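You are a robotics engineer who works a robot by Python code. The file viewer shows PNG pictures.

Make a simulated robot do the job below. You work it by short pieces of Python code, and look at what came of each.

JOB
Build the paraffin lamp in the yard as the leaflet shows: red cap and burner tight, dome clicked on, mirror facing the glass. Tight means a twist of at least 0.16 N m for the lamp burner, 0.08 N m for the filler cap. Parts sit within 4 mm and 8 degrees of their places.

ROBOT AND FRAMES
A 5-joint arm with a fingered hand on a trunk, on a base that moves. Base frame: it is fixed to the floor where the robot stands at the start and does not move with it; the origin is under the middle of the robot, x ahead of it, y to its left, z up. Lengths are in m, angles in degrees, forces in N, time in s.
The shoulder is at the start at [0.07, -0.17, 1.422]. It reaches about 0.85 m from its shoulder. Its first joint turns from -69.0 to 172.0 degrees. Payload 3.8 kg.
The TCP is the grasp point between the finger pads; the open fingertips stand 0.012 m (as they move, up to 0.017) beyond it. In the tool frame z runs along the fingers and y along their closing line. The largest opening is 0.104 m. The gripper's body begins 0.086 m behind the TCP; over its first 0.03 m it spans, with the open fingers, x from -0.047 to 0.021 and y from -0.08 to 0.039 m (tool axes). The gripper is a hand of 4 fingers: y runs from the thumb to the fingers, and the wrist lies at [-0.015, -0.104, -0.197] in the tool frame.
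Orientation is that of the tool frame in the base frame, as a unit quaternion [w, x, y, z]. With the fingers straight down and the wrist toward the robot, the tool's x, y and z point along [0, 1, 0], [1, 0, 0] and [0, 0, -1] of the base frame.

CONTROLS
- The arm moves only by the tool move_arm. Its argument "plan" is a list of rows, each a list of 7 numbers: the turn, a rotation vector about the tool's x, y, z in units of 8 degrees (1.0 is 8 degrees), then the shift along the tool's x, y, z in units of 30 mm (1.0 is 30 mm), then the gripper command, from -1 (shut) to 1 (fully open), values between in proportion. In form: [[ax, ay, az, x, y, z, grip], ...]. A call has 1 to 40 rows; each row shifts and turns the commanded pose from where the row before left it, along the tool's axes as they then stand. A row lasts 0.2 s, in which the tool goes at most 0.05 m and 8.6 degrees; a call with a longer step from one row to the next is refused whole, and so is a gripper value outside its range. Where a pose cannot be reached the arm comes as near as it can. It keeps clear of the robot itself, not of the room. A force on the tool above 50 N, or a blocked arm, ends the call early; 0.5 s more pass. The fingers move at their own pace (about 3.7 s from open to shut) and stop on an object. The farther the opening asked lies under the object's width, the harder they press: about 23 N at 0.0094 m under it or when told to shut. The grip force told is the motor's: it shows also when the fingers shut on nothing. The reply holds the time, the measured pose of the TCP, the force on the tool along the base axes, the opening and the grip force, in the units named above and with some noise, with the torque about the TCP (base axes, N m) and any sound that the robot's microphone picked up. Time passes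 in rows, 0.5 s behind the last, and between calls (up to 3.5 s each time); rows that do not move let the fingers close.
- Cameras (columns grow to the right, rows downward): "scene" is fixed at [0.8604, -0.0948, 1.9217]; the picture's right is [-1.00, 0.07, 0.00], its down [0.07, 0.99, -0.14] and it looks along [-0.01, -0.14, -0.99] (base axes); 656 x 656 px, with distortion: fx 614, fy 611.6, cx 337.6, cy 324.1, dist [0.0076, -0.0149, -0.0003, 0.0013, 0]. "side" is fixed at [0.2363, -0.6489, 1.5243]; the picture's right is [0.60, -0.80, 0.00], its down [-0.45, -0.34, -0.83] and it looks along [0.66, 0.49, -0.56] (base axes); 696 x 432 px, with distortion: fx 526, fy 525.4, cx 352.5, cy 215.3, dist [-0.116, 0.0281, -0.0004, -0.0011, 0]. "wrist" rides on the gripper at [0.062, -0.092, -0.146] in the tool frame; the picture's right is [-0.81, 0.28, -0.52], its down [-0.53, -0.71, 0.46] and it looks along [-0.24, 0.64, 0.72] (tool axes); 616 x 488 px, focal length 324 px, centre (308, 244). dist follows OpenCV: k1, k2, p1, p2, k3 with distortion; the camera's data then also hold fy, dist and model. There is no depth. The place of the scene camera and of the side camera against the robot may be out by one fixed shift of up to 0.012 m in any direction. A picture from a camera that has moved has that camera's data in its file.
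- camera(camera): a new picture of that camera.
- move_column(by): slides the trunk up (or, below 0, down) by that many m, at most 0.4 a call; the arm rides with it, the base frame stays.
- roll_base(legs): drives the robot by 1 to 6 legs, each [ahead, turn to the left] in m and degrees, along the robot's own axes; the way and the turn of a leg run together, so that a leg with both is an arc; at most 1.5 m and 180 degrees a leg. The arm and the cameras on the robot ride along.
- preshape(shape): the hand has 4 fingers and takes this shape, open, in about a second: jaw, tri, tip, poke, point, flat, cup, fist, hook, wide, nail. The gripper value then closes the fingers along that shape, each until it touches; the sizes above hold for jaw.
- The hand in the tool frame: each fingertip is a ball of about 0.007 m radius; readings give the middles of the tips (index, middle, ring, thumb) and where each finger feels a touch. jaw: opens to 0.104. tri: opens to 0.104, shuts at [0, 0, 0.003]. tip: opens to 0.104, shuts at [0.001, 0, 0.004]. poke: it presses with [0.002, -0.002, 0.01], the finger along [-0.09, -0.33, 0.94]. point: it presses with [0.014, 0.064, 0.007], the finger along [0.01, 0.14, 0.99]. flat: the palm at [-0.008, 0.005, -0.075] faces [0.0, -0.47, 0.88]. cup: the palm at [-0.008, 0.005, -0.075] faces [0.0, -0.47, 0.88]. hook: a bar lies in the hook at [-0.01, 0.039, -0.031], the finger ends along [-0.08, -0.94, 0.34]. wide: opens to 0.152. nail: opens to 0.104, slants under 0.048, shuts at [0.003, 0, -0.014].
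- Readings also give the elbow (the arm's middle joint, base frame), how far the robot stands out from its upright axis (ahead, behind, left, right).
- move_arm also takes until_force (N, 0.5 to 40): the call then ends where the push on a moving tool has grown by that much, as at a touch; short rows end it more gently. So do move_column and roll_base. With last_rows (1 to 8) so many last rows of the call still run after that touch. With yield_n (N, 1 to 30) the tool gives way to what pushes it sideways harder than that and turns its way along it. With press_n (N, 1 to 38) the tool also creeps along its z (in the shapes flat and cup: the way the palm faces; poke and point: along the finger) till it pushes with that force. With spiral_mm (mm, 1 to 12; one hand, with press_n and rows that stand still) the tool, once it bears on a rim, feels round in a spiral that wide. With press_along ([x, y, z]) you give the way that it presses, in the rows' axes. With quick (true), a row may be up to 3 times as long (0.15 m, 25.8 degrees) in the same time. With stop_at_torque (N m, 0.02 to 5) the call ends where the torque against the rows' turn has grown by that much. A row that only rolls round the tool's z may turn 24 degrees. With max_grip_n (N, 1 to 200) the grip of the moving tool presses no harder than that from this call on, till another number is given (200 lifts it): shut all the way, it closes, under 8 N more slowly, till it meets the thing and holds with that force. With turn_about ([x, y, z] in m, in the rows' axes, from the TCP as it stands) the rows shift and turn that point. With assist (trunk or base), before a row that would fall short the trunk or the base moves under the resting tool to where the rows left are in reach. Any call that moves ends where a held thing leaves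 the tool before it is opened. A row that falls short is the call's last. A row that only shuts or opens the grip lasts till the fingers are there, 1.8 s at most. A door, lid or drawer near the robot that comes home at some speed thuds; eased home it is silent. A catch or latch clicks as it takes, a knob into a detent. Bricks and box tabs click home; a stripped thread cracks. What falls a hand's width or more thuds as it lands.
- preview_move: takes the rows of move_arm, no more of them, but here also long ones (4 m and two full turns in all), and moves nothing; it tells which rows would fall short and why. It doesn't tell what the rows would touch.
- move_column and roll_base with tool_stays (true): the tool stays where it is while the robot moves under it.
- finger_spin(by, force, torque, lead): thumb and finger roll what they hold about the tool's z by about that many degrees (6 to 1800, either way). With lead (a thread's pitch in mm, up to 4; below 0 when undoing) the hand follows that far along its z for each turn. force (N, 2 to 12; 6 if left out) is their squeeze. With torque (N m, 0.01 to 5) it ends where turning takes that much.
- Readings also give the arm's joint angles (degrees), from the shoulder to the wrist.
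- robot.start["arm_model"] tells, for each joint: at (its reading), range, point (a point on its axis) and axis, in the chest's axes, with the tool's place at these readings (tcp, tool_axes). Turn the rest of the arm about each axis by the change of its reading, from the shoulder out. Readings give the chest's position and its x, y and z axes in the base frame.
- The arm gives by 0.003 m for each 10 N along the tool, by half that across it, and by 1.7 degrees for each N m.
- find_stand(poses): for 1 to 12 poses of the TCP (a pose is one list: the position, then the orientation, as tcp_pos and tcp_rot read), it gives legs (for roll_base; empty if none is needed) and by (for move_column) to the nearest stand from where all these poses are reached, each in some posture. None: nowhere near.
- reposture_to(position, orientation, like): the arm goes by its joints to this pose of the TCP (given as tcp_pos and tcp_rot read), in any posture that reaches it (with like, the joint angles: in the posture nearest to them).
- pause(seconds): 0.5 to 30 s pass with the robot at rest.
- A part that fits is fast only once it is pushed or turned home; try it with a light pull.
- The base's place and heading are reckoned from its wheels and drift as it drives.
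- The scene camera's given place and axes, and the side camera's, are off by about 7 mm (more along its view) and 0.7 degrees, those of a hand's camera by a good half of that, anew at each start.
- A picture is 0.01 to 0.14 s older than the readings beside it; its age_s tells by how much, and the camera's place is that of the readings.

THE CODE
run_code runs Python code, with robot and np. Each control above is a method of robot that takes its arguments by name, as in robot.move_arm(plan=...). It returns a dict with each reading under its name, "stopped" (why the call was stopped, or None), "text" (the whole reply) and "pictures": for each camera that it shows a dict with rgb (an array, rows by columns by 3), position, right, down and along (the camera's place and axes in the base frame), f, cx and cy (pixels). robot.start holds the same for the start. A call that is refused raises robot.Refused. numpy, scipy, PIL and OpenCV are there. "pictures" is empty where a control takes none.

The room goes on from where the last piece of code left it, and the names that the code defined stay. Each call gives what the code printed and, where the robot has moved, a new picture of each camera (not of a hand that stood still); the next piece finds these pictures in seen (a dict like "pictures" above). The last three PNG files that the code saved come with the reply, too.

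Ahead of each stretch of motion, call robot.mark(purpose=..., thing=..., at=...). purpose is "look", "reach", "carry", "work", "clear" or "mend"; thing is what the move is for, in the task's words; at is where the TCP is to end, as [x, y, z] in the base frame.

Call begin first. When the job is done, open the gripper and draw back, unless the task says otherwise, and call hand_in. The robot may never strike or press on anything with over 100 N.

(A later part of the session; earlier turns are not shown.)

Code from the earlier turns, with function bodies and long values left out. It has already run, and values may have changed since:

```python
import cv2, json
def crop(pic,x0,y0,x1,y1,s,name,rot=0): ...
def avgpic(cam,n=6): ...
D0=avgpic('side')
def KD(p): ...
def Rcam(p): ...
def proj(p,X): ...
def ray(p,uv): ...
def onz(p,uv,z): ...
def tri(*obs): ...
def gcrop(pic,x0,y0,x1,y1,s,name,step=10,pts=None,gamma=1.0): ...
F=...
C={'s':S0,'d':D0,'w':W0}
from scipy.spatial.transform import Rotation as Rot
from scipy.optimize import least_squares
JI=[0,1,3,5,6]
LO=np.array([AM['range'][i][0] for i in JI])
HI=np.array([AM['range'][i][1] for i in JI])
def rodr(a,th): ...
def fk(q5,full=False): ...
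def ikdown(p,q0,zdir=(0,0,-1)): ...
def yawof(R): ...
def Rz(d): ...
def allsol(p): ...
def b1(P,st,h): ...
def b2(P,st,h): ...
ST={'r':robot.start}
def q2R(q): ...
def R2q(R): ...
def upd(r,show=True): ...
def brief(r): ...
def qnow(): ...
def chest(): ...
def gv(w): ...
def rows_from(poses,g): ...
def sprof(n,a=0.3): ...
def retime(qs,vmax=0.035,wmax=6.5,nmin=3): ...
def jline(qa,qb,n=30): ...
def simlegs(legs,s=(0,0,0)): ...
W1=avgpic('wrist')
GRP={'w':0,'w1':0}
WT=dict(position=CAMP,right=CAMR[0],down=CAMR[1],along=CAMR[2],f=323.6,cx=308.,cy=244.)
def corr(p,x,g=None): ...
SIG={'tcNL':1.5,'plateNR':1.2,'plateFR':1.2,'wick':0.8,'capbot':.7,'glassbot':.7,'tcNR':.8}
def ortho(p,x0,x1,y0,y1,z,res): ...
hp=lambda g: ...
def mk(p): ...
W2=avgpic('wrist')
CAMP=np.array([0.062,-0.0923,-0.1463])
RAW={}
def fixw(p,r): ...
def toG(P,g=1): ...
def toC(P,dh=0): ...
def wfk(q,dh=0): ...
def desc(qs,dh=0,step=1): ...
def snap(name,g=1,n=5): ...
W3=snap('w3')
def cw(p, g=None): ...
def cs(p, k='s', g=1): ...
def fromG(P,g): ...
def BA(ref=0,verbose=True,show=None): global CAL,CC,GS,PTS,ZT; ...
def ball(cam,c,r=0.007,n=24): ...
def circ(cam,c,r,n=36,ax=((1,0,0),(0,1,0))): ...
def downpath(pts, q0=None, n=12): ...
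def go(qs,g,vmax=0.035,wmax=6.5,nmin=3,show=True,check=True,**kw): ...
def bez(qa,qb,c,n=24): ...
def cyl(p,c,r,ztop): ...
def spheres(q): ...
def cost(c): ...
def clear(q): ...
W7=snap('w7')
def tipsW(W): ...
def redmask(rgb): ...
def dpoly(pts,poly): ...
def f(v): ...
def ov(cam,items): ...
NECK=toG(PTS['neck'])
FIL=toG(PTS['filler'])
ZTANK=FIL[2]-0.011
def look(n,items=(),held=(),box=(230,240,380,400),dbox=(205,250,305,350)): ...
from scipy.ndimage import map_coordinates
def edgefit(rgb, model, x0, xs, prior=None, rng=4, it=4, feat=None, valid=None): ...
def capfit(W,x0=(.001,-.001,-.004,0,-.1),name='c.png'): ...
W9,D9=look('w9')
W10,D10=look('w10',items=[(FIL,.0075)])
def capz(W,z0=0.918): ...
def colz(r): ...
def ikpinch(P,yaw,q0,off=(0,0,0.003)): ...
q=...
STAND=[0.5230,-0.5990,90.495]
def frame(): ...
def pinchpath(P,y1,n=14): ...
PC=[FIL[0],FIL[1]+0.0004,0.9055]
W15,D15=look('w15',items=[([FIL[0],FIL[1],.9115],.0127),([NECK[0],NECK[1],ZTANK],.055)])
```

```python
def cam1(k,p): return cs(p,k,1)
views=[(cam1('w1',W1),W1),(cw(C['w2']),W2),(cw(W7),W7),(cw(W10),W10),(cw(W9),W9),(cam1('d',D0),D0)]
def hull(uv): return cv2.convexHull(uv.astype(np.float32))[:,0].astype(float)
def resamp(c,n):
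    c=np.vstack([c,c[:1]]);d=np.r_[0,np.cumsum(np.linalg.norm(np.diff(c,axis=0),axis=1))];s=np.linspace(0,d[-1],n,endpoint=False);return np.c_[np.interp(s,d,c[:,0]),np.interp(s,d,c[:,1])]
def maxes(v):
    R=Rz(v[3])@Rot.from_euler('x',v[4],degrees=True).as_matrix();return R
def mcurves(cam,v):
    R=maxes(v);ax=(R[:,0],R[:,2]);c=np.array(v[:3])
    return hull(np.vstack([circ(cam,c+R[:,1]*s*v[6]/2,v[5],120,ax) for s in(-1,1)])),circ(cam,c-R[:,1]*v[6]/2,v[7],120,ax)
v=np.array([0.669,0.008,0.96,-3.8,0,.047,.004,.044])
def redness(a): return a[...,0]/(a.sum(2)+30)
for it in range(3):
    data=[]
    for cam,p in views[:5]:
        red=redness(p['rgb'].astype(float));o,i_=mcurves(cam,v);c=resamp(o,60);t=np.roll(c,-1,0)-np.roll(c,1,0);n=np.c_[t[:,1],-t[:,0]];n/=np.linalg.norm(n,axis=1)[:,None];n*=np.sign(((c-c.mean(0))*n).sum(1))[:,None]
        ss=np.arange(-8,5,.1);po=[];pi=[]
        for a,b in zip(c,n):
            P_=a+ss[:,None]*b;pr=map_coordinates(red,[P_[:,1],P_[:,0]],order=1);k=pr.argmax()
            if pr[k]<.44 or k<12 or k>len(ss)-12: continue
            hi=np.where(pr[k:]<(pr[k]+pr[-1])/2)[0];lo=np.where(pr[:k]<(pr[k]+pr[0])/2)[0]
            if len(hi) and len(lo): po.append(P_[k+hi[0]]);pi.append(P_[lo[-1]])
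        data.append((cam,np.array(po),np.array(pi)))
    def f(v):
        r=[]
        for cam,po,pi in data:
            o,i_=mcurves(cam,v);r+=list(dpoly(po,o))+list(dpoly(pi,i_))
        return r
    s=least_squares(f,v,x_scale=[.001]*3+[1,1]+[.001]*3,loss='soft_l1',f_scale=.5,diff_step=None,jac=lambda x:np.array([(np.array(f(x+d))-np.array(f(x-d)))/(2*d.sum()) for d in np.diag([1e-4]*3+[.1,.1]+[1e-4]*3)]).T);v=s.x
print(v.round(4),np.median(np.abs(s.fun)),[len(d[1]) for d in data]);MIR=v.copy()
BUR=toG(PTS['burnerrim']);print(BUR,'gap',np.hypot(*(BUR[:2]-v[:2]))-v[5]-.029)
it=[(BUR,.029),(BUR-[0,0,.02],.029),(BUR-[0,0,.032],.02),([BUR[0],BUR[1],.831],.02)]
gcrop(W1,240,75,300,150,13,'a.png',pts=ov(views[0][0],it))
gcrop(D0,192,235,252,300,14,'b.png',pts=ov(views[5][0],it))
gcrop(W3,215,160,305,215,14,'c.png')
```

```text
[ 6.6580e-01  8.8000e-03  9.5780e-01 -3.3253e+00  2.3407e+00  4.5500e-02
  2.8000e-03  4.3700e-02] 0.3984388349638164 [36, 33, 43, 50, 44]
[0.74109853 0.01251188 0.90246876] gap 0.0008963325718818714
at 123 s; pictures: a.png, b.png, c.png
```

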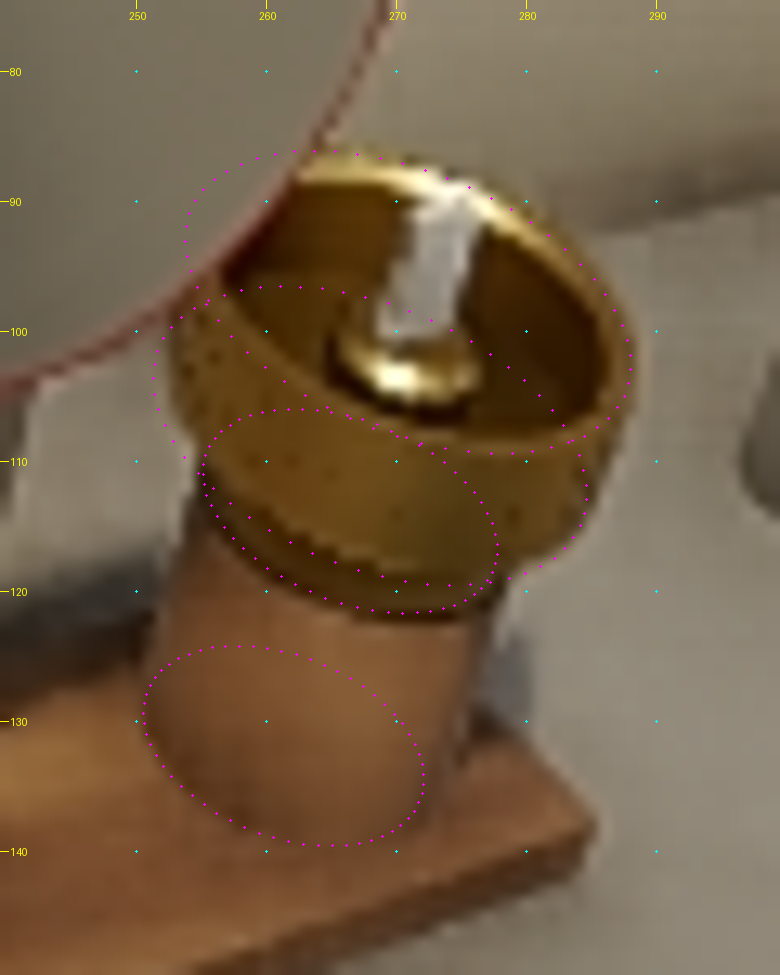

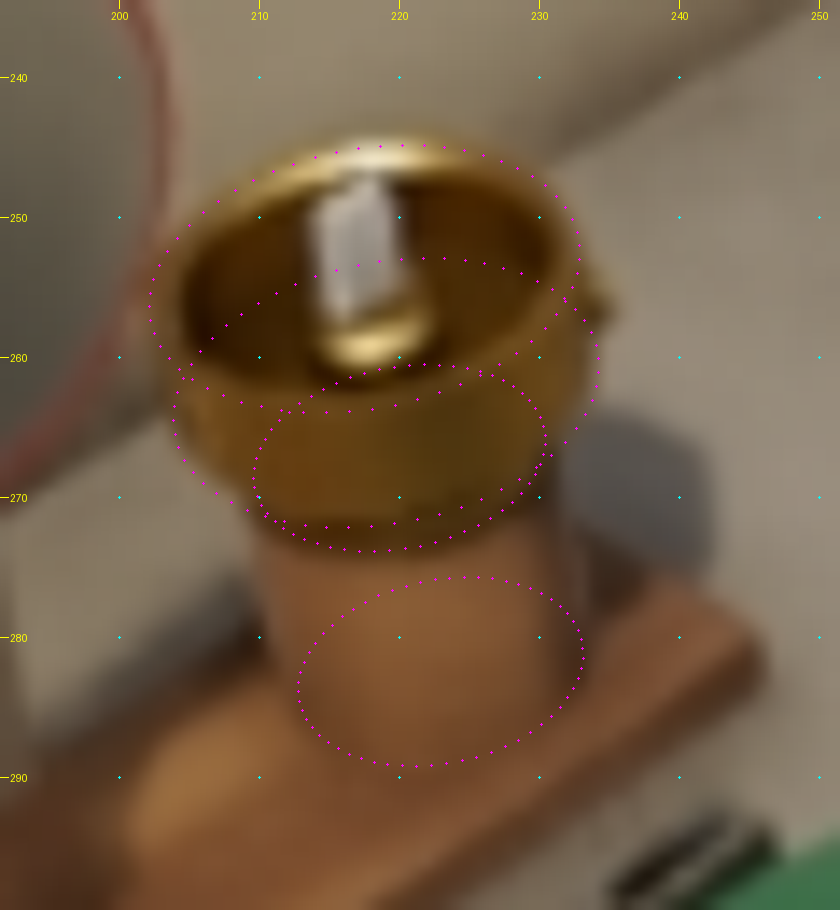

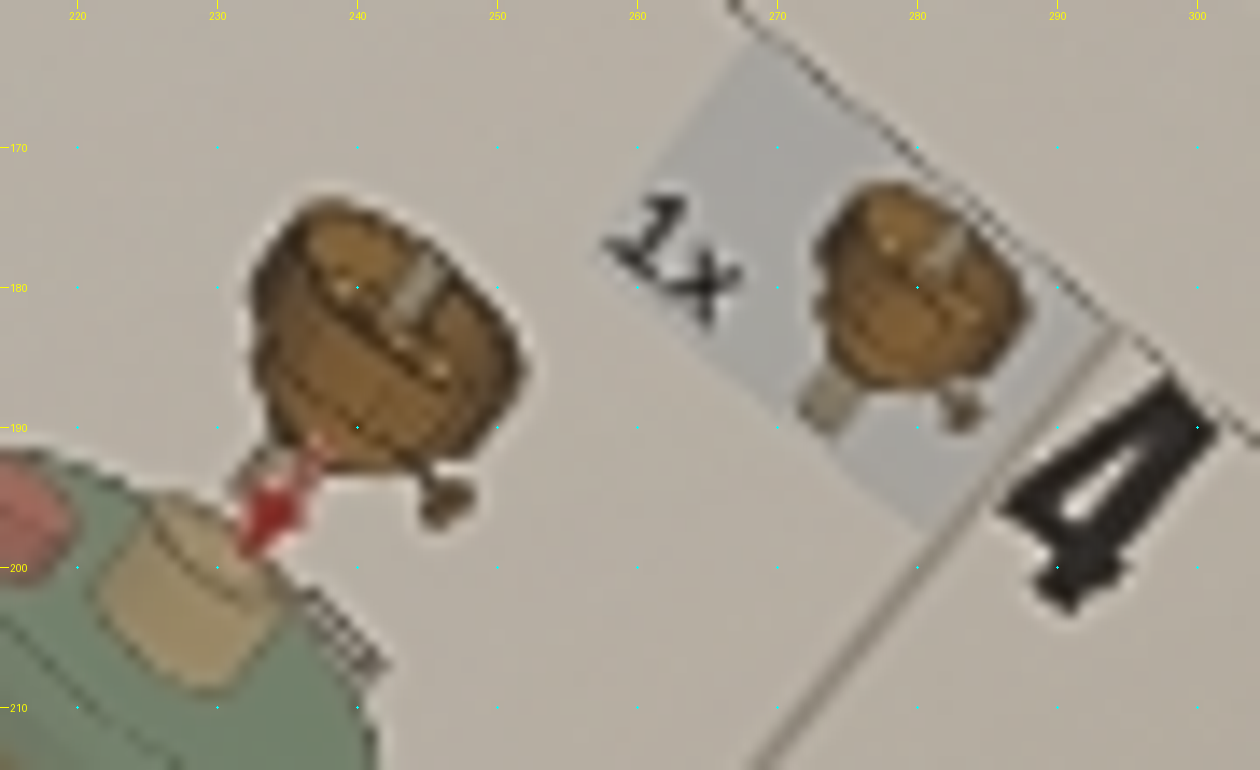

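```python
def smooth(pts,rad=0.03,n=5):
    # round the corners of a polyline that starts at the TCP
    P=[wfk(qnow())[0]]+[np.array(p,float) for p in pts];out=[]
    for i,(a,b,c) in enumerate(zip(P[:-2],P[1:-1],P[2:])):
        r=rad[i] if hasattr(rad,'__len__') else rad
        la,lc=np.linalg.norm(a-b),np.linalg.norm(c-b);A=b+(a-b)*min(r/la,.49);Cc=b+(c-b)*min(r/lc,.49)
        out+=[(1-t)**2*A+2*t*(1-t)*b+t*t*Cc for t in np.linspace(0,1,n)]
    return out+[P[-1]]
robot.mark(purpose="clear",thing="red filler cap",at=[0.6545,-0.1966,0.908])
r=upd(robot.move_arm(plan=[[0,0,0,0,0,0,gv(0.034)]]))
robot.mark(purpose="reach",thing="lamp burner",at=[BUR[0]-.002,BUR[1],0.898])
r=go(downpath(smooth([[FIL[0],FIL[1],0.965],[0.745,-0.09,0.965],[BUR[0],BUR[1]-.004,0.95]],[.03,.05]),n=4),gv(0.09),vmax=0.03)
assert r['stopped'] is None
r=upd(robot.preshape(shape='tri'),'all')
it=[(BUR,.029),(BUR-[0,0,.019],.029)]
W17,D17=look('w17',items=it,box=(190,200,400,420),dbox=(150,170,290,310))
```

```text
t: 124.2 | tcp_pos: [0.6559, -0.1953, 0.9069] | tcp_rot: [0.031, -0.079, 0.996, 0.0] | wrist_force: [-0.2, 0.4, 0.7] | mean force: [-0.68, 0.5, 0.12] | ft_torque: [0.0, -0.04, 0.0] | finger_gap: 0.0344 | gripper_force: 0.0 | joint angles: [-14.0, -3.6, 0.0, 116.0, 0.0, -65.3, -11.9] | joints allow a turn about the tool's z of: [0.0, 0.0] | robot x, y, heading: [0.5251, -0.601, 90.4] | chest position: [0.5226, -0.5991, 1.4125]
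t: 127.3 | tcp_pos: [0.7412, 0.0072, 0.9518] | tcp_rot: [-0.001, 0.093, 0.996, 0.001] | wrist_force: [0.4, -1.1, 0.8] | ft_torque: [0.02, 0.03, 0.02] | finger_gap: 0.0903 | gripper_force: 0.1 | joint angles: [20.6, 6.9, 0.0, 83.6, 0.0, -67.7, 10.9] | joints allow a turn about the tool's z of: [0.0, 0.0] | robot x, y, heading: [0.5251, -0.6011, 90.4] | chest position: [0.5226, -0.5992, 1.4125]
t: 128.2
tcp_pos: [0.7411, 0.0076, 0.9515]
tcp_rot: [-0.001, 0.093, 0.996, 0.001]
wrist_force: [-0.8, -0.1, -0.3]
ft_torque: [-0.02, -0.03, 0.02]
finger_gap: 0.0978
gripper_force: 0.0
shape: tri
fingertips: [[0.0087, 0.0589, 0.0025], [-0.0087, 0.0542, 0.0049], [-0.0257, -0.0076, -0.0556], [0.0001, -0.0589, 0.0028]]
joint angles: [20.7, 6.9, 0.0, 83.6, 0.0, -67.6, 10.9]
elbow: [0.732, -0.3811, 1.109]
trunk travel left (down, up): [-0.865, 0.075]
robot x, y, heading: [0.5251, -0.601, 90.4]
stands out: [0.678, 0.272, 0.309, 0.309]
chest position: [0.5227, -0.5989, 1.4125]
chest axes: [[-0.0087, 1.0, -0.0001], [-1.0, -0.0087, 0.0002], [0.0002, 0.0001, 1.0]]
at 128 s; pictures: scene, wrist, side, a.png, b.png
```

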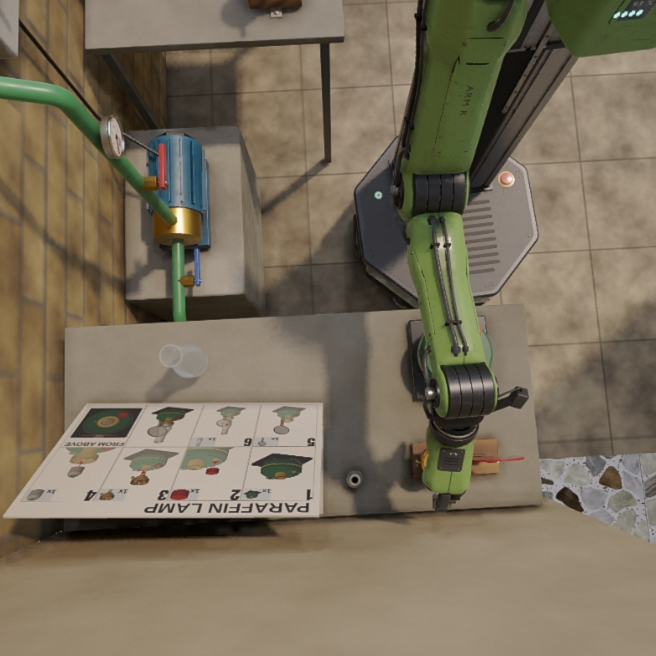

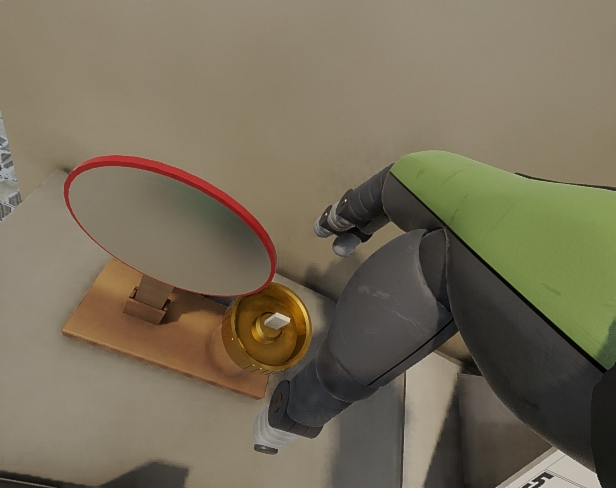

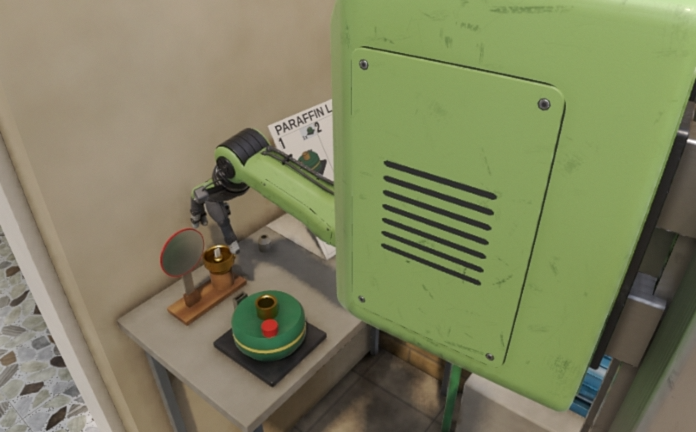

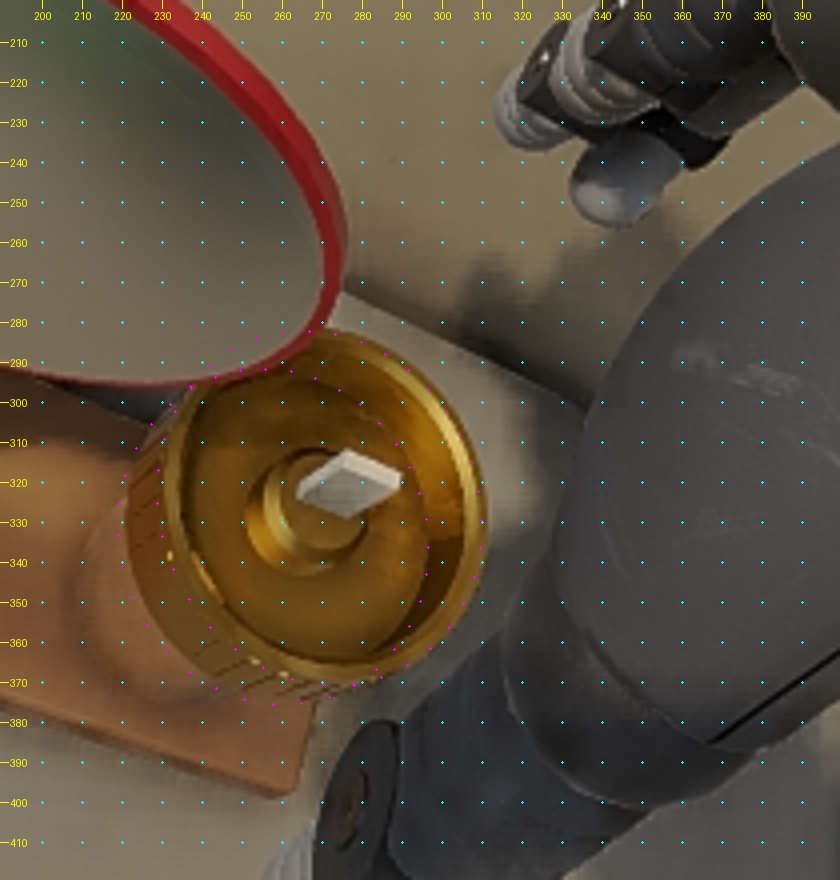

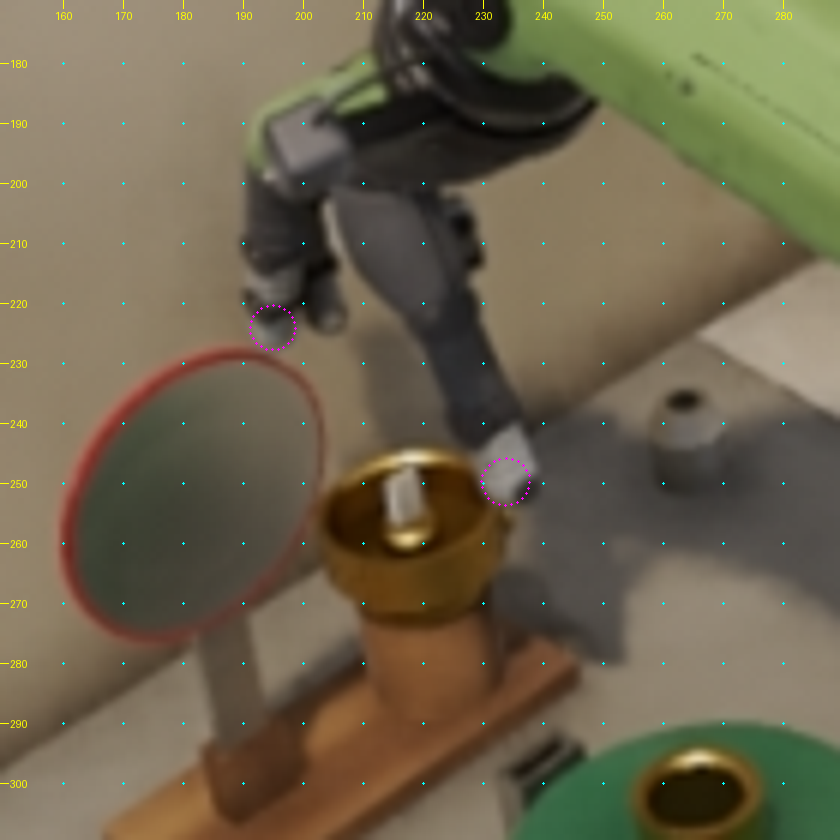

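```python
def bestW(W):
    r=W['r'];T,R=fk(np.array(r['joint angles'])[JI]);Tw=np.array([STAND[0],STAND[1],colz(r)-.0006])+Rz(STAND[2])@T
    o=dict(W);o['tcp']=.55*Tw+.25*np.array(r['tcp_pos'])+.2*(W['rawpos']-W['Rt']@CAMP);o['position']=o['tcp']+W['Rt']@CAMP;return o
def snap(name,n=5):
    p=bestW(fixw(avgpic('wrist',n),ST['r']));RAW[name]=p;return p
for k in list(RAW):
    if k[0]=='w': RAW[k]=bestW(RAW[k])
for k in GRP:
    if GRP[k]==1: C[k]=bestW(C[k])
W17=RAW['w17'];c17=cw(W17)
x,e,n=edgefit(W17['rgb'],lambda v:[circ(c17,[v[0],v[1],BUR[2]],v[2],90)],[BUR[0],BUR[1],.029],[.001]*3,rng=2.5,valid=lambda c:(c[:,1]>300)|(c[:,0]>275));print(x,e,n)
uv=proj(c17,[x[0],x[1],BUR[2]])[0];print(uv)
C['w17']=W17;GRP['w17']=1;F['burnerrim']['w17']=tuple(uv);F['wick']['w17']=(282.7,316.8)
gcrop(W17,50,140,330,410,4,'a.png',pts=np.vstack([resamp(c,60) for c in mcurves(c17,MIR)]+[proj(c17,[toG(PTS[k]) for k in('woodNR','woodNL','woodFR')]),circ(c17,[x[0],x[1],BUR[2]],x[2])]),step=20)
gcrop(W17,110,260,190,335,12,'b.png')
```

```text
[0.74193771 0.01279298 0.02851593] 0.48154434868787394 65
[273.22814914 324.48653916]
at 128 s; pictures: a.png, b.png
```

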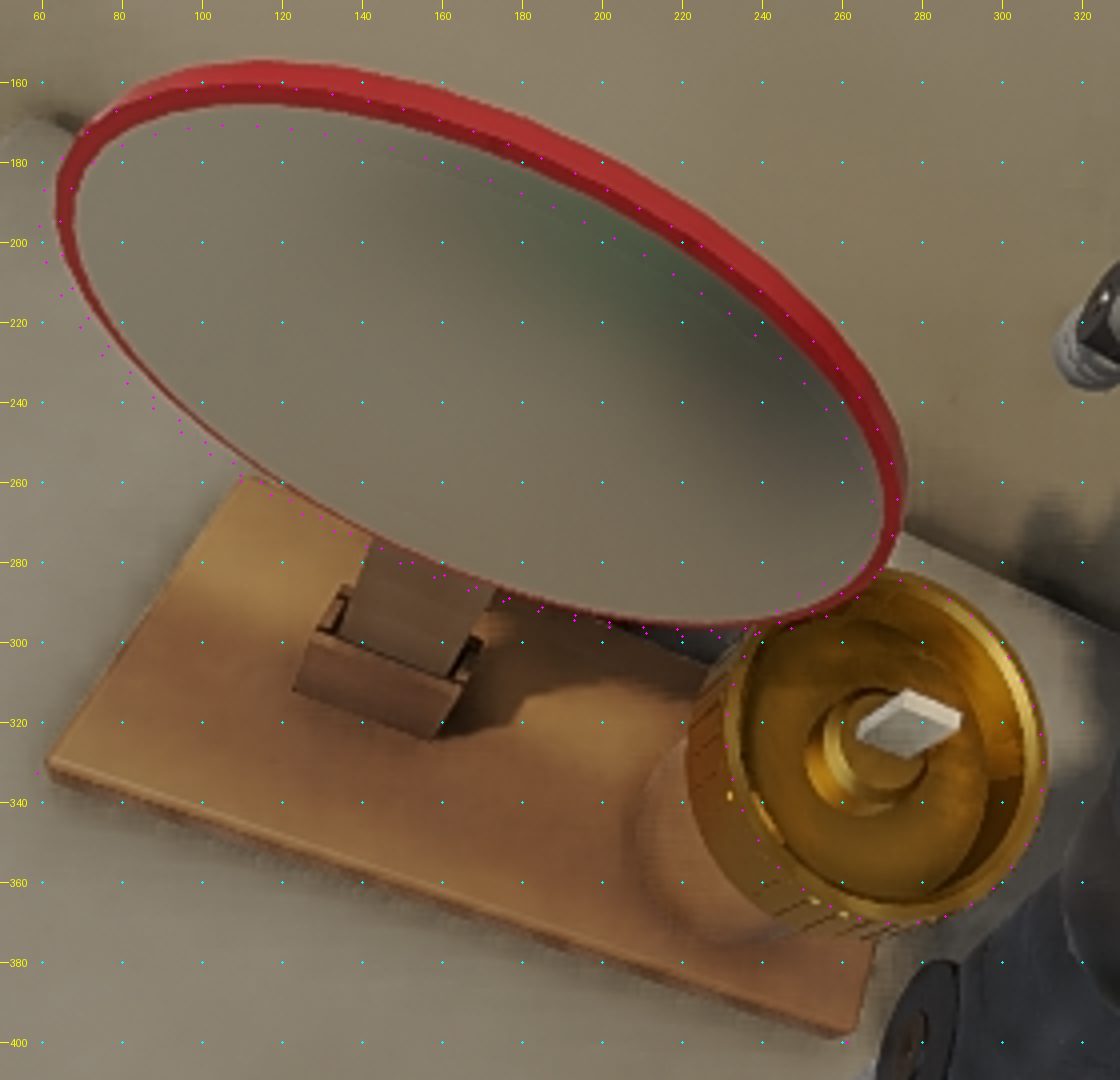

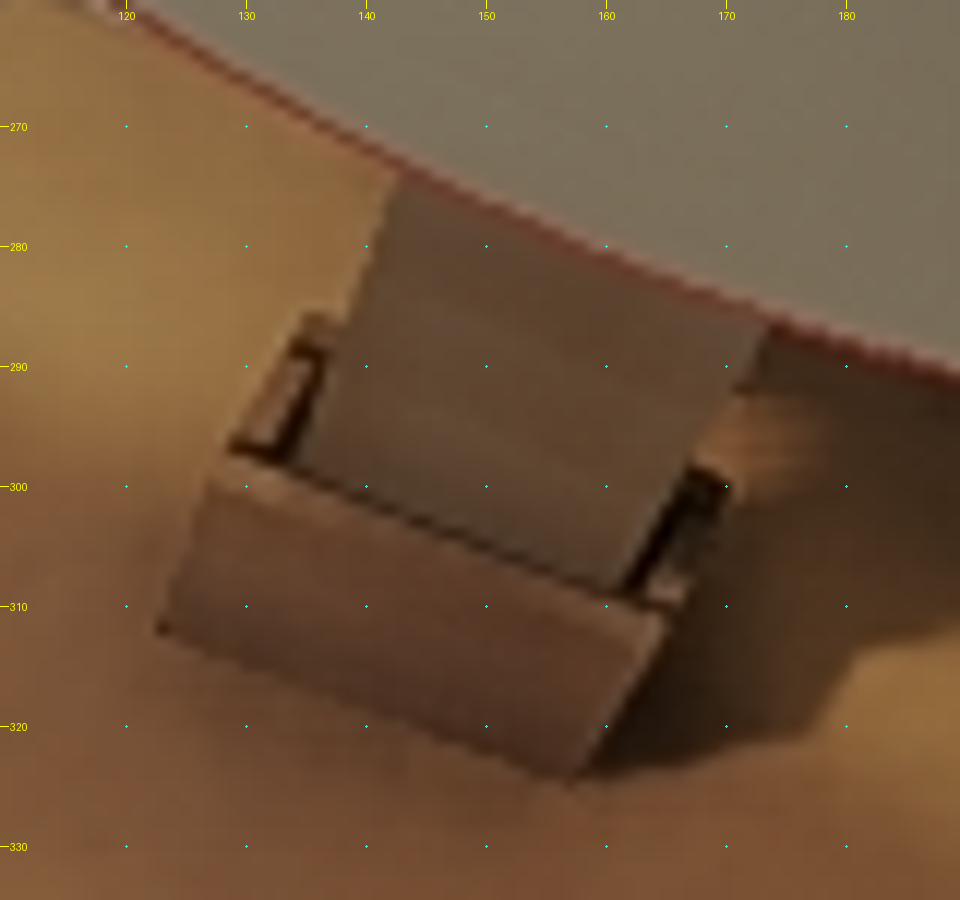

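```python
F['woodNR']['w17']=(61.5,329.6);F['woodFR']['w17']=(262.6,397.8);SIG.update(woodNR=.7,woodFR=.7,woodNL=.7)
BA(show=['neck','filler','socket','dometop','burnerrim','glasstop','wick','woodNR','woodFR'])
wt=corr(WT,CAL['w']);NECK=toG(PTS['neck']);FIL=toG(PTS['filler']);BUR=toG(PTS['burnerrim'])
assert np.linalg.norm(BUR-[.7419,.0128,.9025])<.003
r=go(downpath(smooth([[BUR[0],BUR[1]+.0005,0.93],[BUR[0],BUR[1]+.0005,BUR[2]-0.005]],.01),n=4),gv(0.076),vmax=0.014)
r=upd(robot.move_arm(plan=[[0,0,0,0,0,0,-1]],max_grip_n=8),'all')
it=[(BUR,.0285)]
W18,D18=look('w18',items=it,box=(200,200,400,420),dbox=(160,200,280,310))
```

```text
cost 35.8 265 127 table 0.8195 gs [[0.0, -0.0, 0.0], [-0.0368, 0.0001, 0.0415]]
s [ 0.26 -0.42 -0.58] [-0.2  5.4 -5.9]
d [ 0.11 -0.03 -0.1 ] [-1.2  4.3 -7.4]
w [0.1  0.46 0.29] [ 0.4 -0.3  7.3]
sd w [0.4 0.5 1.  1.2]
neck [ 0.6841 -0.1636  0.9199] {'s': 0.1, 'd': 0.1, 'w': 0.1, 'w1': 0.2, 'w2': 0.1}
filler [ 0.6545 -0.1961  0.9061] {'s': 0.1, 'd': 0.2, 'w': 0.3, 'w1': 0.5, 'w2': 0.3, 'w7': 0.3}
glasstop [ 1.1409 -0.207   0.9857] {'s': 0.4, 'd': 0.6, 'w1': 0.7, 'w3': 0.3}
dometop [0.8812 0.0287 0.8528] {'s': 0.2, 'd': 0.3, 'w1': 0.0}
burnerrim [0.7415 0.0125 0.9028] {'s': 0.2, 'd': 0.5, 'w1': 0.9, 'w17': 0.3}
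wick [0.7409 0.0125 0.9183] {'s': 0.7, 'd': 0.3, 'w1': 0.6, 'w17': 0.3}
socket [ 0.6873 -0.0969  0.8946] {'s': 0.2, 'd': 0.5, 'w1': 0.4, 'w2': 0.2}
woodNR [ 0.6252 -0.0084  0.8306] {'s': 0.9, 'd': 0.7, 'w1': 0.2, 'w2': 0.9, 'w7': 0.4, 'w17': 0.7}
woodFR [ 0.7739 -0.0185  0.8306] {'s': 0.6, 'd': 0.4, 'w1': 0.2, 'w17': 0.3}
tips [[-0.7, -0.2], [-0.0, 0.2]] fix [[0.1, -0.3], [-0.4, 0.4], [0.0, 0.0], [-0.2, 0.6], [0.0, -0.3], [0.3, 0.2], [0.6, -0.8]]
t: 130.0 | tcp_pos: [0.7412, 0.0131, 0.8961] | tcp_rot: [-0.001, 0.088, 0.996, -0.004] | wrist_force: [-0.1, 0.1, 0.2] | ft_torque: [-0.03, -0.02, -0.04] | finger_gap: 0.0721 | gripper_force: 0.1 | joint angles: [21.6, 6.3, 0.0, 71.2, 0.0, -56.7, 10.3] | joints allow a turn about the tool's z of: [0.0, 0.0] | robot x, y, heading: [0.5251, -0.601, 90.4] | chest position: [0.5227, -0.599, 1.4125]
t: 131.7
tcp_pos: [0.7414, 0.0132, 0.896]
tcp_rot: [-0.001, 0.088, 0.996, -0.004]
wrist_force: [0.1, 0.0, -0.1]
mean force: [-0.23, -0.07, -0.02]
ft_torque: [0.02, 0.01, -0.02]
finger_gap: 0.0514
gripper_force: 8.2
shape: tri
fingertips: [[0.0085, 0.0319, 0.0041], [-0.0084, 0.0318, 0.004], [-0.0255, -0.0068, -0.0597], [0.0001, -0.0341, 0.0027]]
touch: [[0.0072, 0.0281, 0.0044], [-0.0074, 0.0288, 0.004], -, [-0.0002, -0.029, 0.0027]]
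joint angles: [21.6, 6.4, 0.0, 71.2, 0.0, -56.7, 10.3]
elbow: [0.7289, -0.375, 1.1101]
joints allow a turn about the tool's z of: [0.0, 0.0]
trunk travel left (down, up): [-0.865, 0.075]
robot x, y, heading: [0.5251, -0.601, 90.4]
stands out: [0.676, 0.272, 0.309, 0.309]
chest position: [0.5227, -0.5988, 1.4125]
chest axes: [[-0.0086, 1.0, -0.0002], [-1.0, -0.0086, 0.0002], [0.0002, 0.0002, 1.0]]
at 132 s; pictures: scene, wrist, side, a.png, b.png
```

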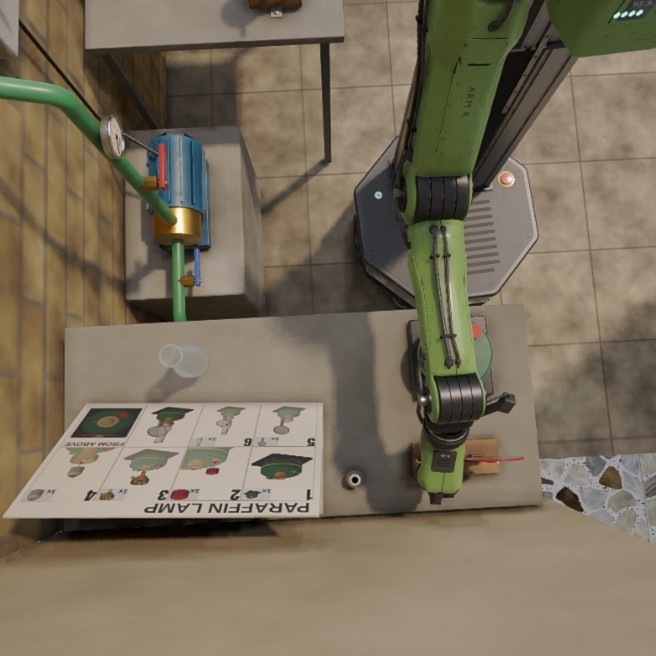

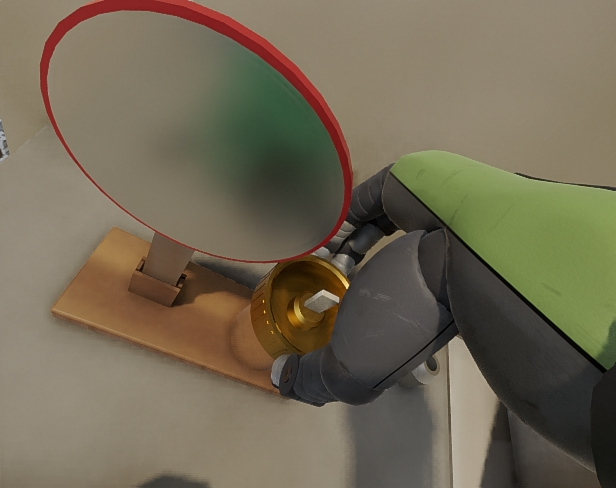

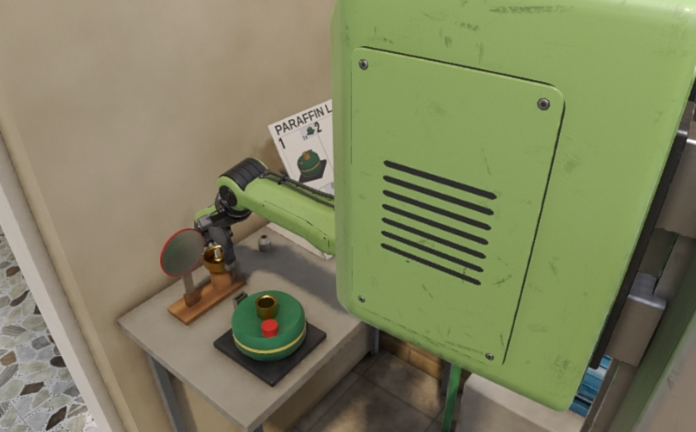

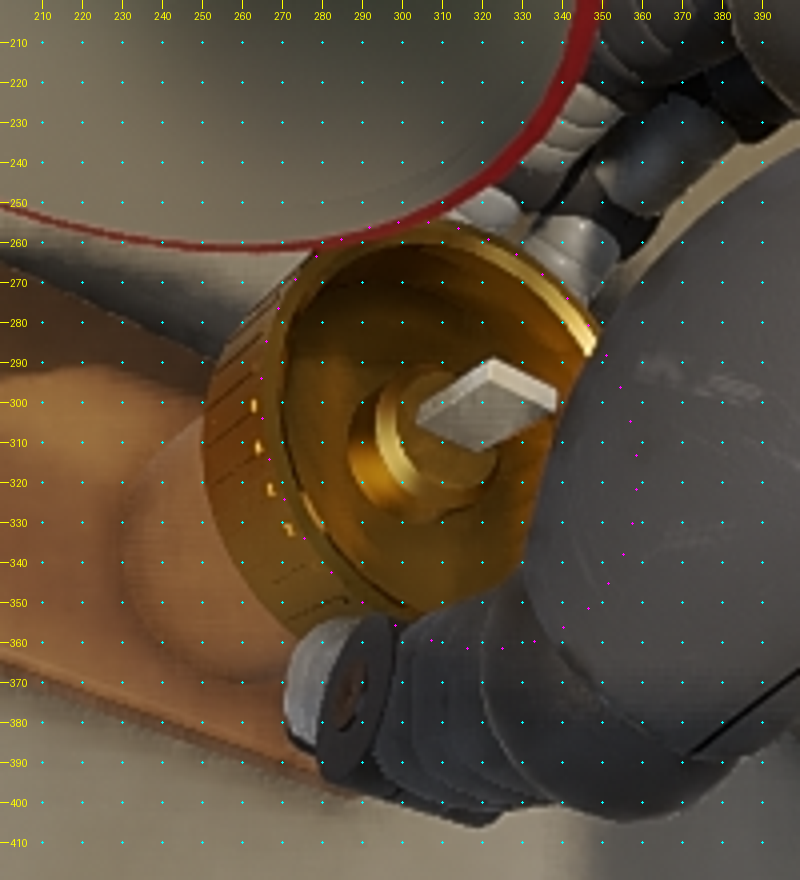

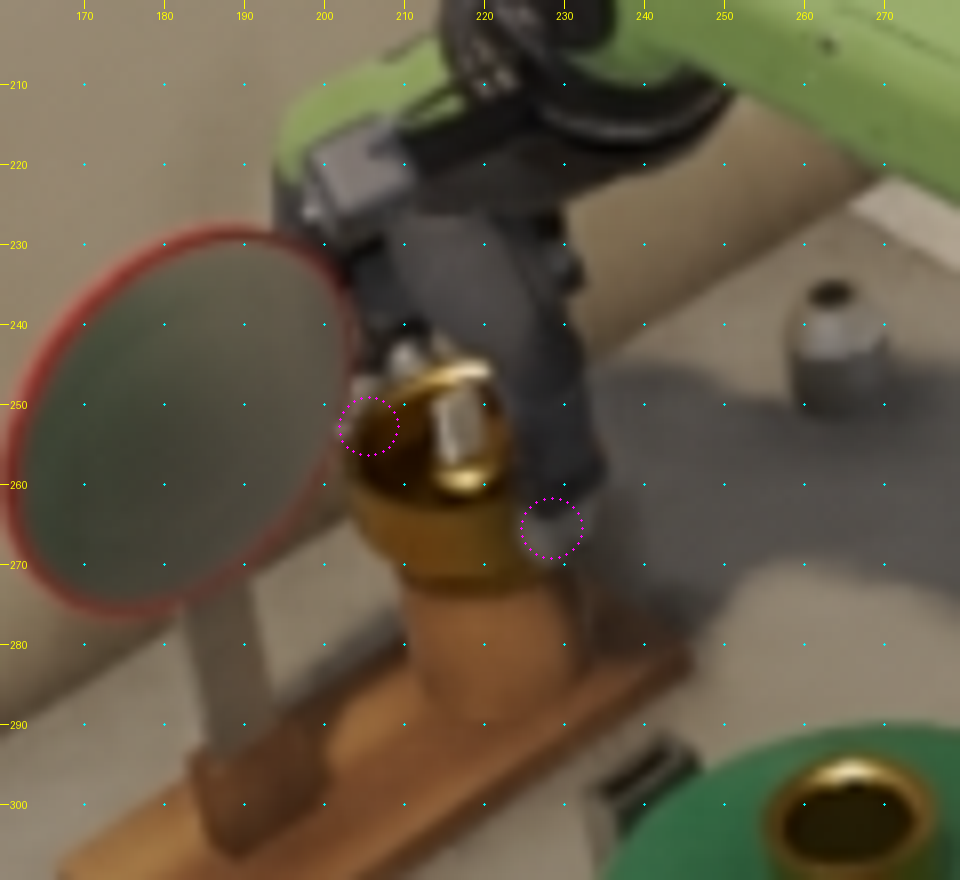

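```python
robot.mark(purpose="carry",thing="lamp burner",at=[NECK[0],NECK[1],0.953])
p=wfk(qnow())[0]
r=go(downpath([p+[0,0,.017],p+[.004,0,.042],p+[.007,-.002,.056]],n=4),-1,vmax=0.011)
assert r['stopped'] is None and r['finger_gap']>0.048
W19=snap('w19');D19=avgpic('side',3)
r=go(downpath(smooth([[0.745,-0.05,0.997],[NECK[0],NECK[1]+.0005,0.997]],.04),n=4),-1,vmax=0.028)
W20,D20=look('w20',items=[(NECK,.0175)],held=[([0,-.0005,-.006],.0285)],box=(200,220,380,420),dbox=(215,235,315,345))
gcrop(D19,170,190,280,300,8,'c.png')
```

```text
t: 133.7 | tcp_pos: [0.748, 0.011, 0.9515] | tcp_rot: [0.001, 0.1, 0.995, 0.001] | wrist_force: [-0.3, 0.8, -0.6] | ft_torque: [0.01, 0.01, -0.03] | finger_gap: 0.0511 | gripper_force: 8.0 | touch: [[0.0067, 0.028, 0.0035], [-0.0072, 0.0288, 0.0044], -, [-0.0001, -0.0289, 0.0028]] | joint angles: [21.4, 7.6, 0.0, 82.5, 0.0, -67.5, 11.4] | joints allow a turn about the tool's z of: [0.0, 0.0] | robot x, y, heading: [0.5251, -0.601, 90.4] | chest position: [0.5227, -0.5988, 1.4125]
t: 136.3 | tcp_pos: [0.6834, -0.163, 0.9977] | tcp_rot: [0.0, 0.017, 1.0, 0.001] | wrist_force: [1.0, -0.2, -1.2] | ft_torque: [0.0, -0.02, 0.0] | finger_gap: 0.0511 | gripper_force: 7.8 | touch: [[0.0072, 0.028, 0.0046], [-0.0075, 0.0282, 0.0037], -, [-0.0016, -0.0285, 0.0027]] | joint angles: [-4.7, 1.8, 0.0, 126.2, 0.0, -84.5, 3.2] | joints allow a turn about the tool's z of: [0.0, 0.0] | robot x, y, heading: [0.5251, -0.601, 90.4] | chest position: [0.5227, -0.599, 1.4125]
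at 136 s; pictures: scene, wrist, side, a.png, b.png, c.png
```

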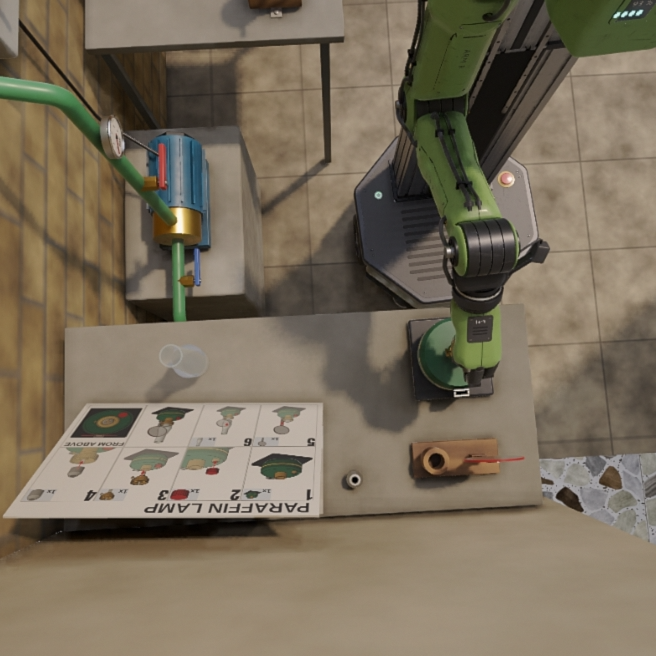

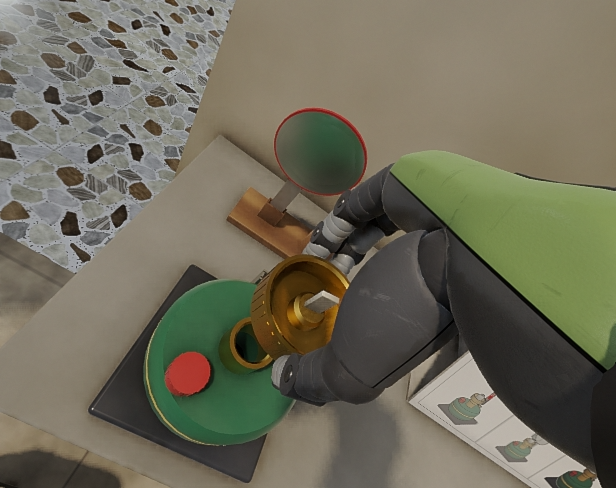

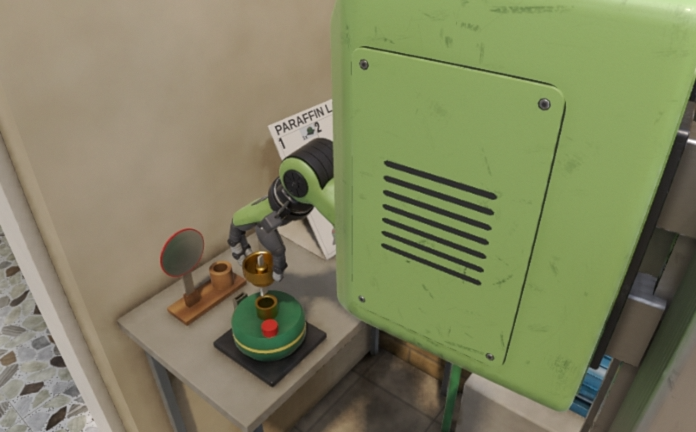

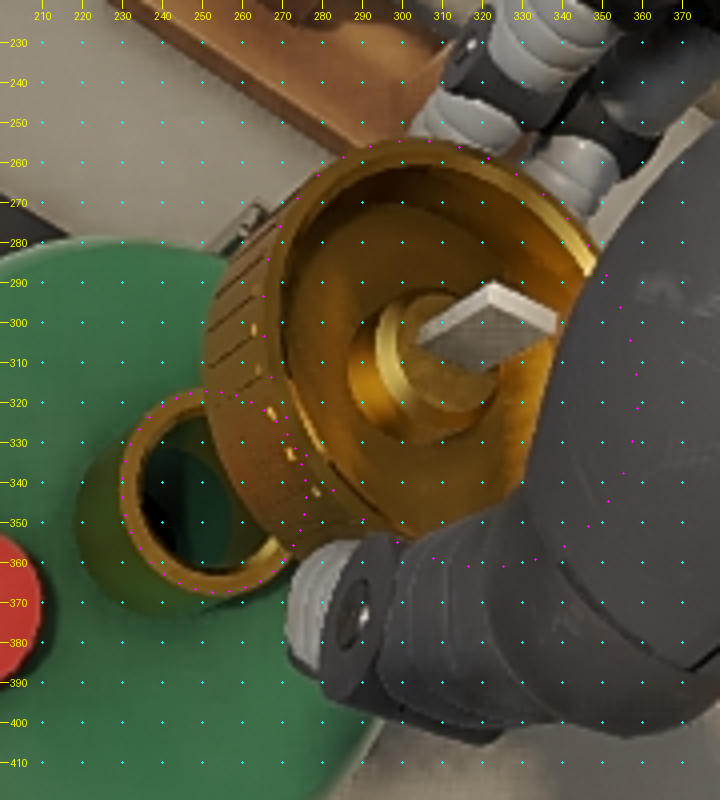

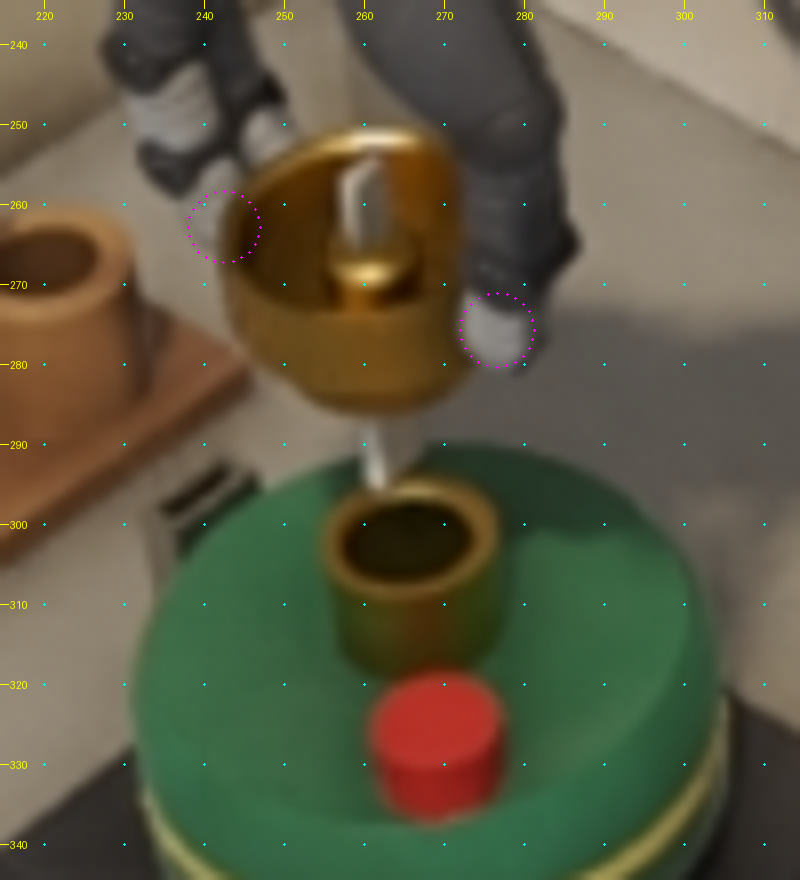

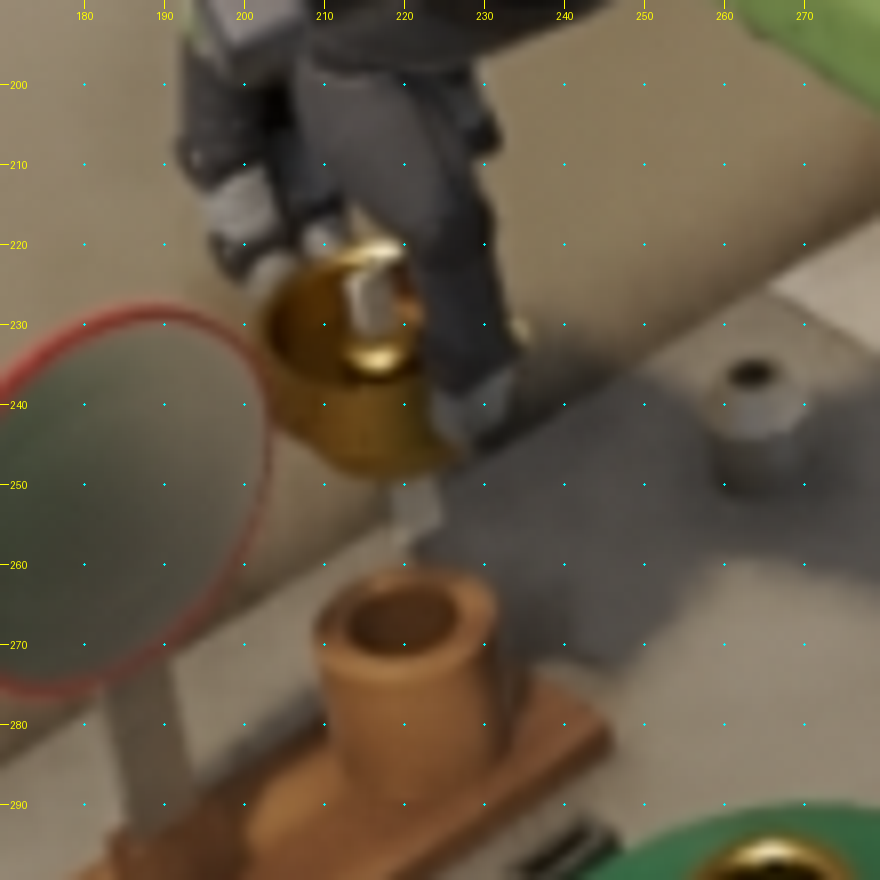

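```python
xb,e,n=edgefit(W20['rgb'],lambda v:[circ(wt,[v[0],v[1],-.006],.0285,90)],[0,-.0005],[.001]*2,rng=2,valid=lambda c:(c[:,1]<275)&(c[:,0]>280)|(c[:,0]<275)&(c[:,1]<330));print(xb,e,n)
xn,e,n=edgefit(W20['rgb'],lambda v:[circ(cw(W20),[v[0],v[1],NECK[2]],v[2],60)],[NECK[0],NECK[1],.0175],[.001]*3,rng=2,valid=lambda c:(c[:,0]<248)|(c[:,1]>358));print(xn,e,n)
tg=np.array([NECK[0],NECK[1]+.0002])
r=go(downpath([[*tg,0.985],[*tg,0.966]],n=4),-1,vmax=0.011)
r=go(downpath([[*tg,0.944]],n=6),-1,vmax=0.003,until_force=3,show='all')
W21,D21=look('w21',items=[([NECK[0],NECK[1],ZTANK],.0175),([NECK[0],NECK[1],ZTANK],.055)],held=[([0,-.0005,-.006],.0285)],box=(200,220,380,420),dbox=(215,235,315,345))
```

```text
[0.00015098 0.00018959] 0.47201777360880715 33
[ 0.68427362 -0.16335483  0.0182134 ] 0.10046745399009016 36
t: 137.6 | tcp_pos: [0.6855, -0.1635, 0.9655] | tcp_rot: [0.0, 0.018, 1.0, 0.001] | wrist_force: [-0.3, -0.9, -1.3] | ft_torque: [-0.04, -0.01, -0.01] | finger_gap: 0.0511 | gripper_force: 7.9 | touch: [[0.0067, 0.0278, 0.0041], [-0.0075, 0.0275, 0.0044], -, [-0.001, -0.0299, 0.0038]] | joint angles: [-6.8, 1.9, 0.0, 121.5, 0.0, -77.7, 3.3] | joints allow a turn about the tool's z of: [0.0, 0.0] | robot x, y, heading: [0.5251, -0.601, 90.4] | chest position: [0.5227, -0.599, 1.4125]
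t: 139.9
tcp_pos: [0.6828, -0.163, 0.9498]
tcp_rot: [0.0, 0.013, 1.0, 0.0]
wrist_force: [-0.6, 0.5, 1.7]
ft_torque: [-0.05, 0.0, -0.03]
finger_gap: 0.0512
gripper_force: 8.0
shape: tri
fingertips: [[0.0093, 0.0334, 0.004], [-0.0089, 0.033, 0.0033], [-0.0249, -0.0048, -0.0643], [0.0001, -0.0341, 0.0027]]
touch: [[0.0067, 0.0264, 0.0039], [-0.0069, 0.0279, 0.0049], -, [-0.0013, -0.0294, 0.0035]]
joint angles: [-7.4, 1.7, 0.0, 119.0, 0.0, -74.7, 2.8]
elbow: [0.7025, -0.5423, 1.0734]
joints allow a turn about the tool's z of: [0.0, 0.0]
trunk travel left (down, up): [-0.865, 0.075]
robot x, y, heading: [0.5251, -0.601, 90.4]
stands out: [0.501, 0.272, 0.309, 0.309]
chest position: [0.5226, -0.599, 1.4125]
chest axes: [[-0.0087, 1.0, 0.0], [-1.0, -0.0087, 0.0001], [0.0001, 0.0, 1.0]]
stopped in row 9: the force on the tool changed by as much as was asked; the commanded pose now lies on the row's line, as far along as the tool got
at 140 s; pictures: scene, wrist, side, a.png, b.png
```

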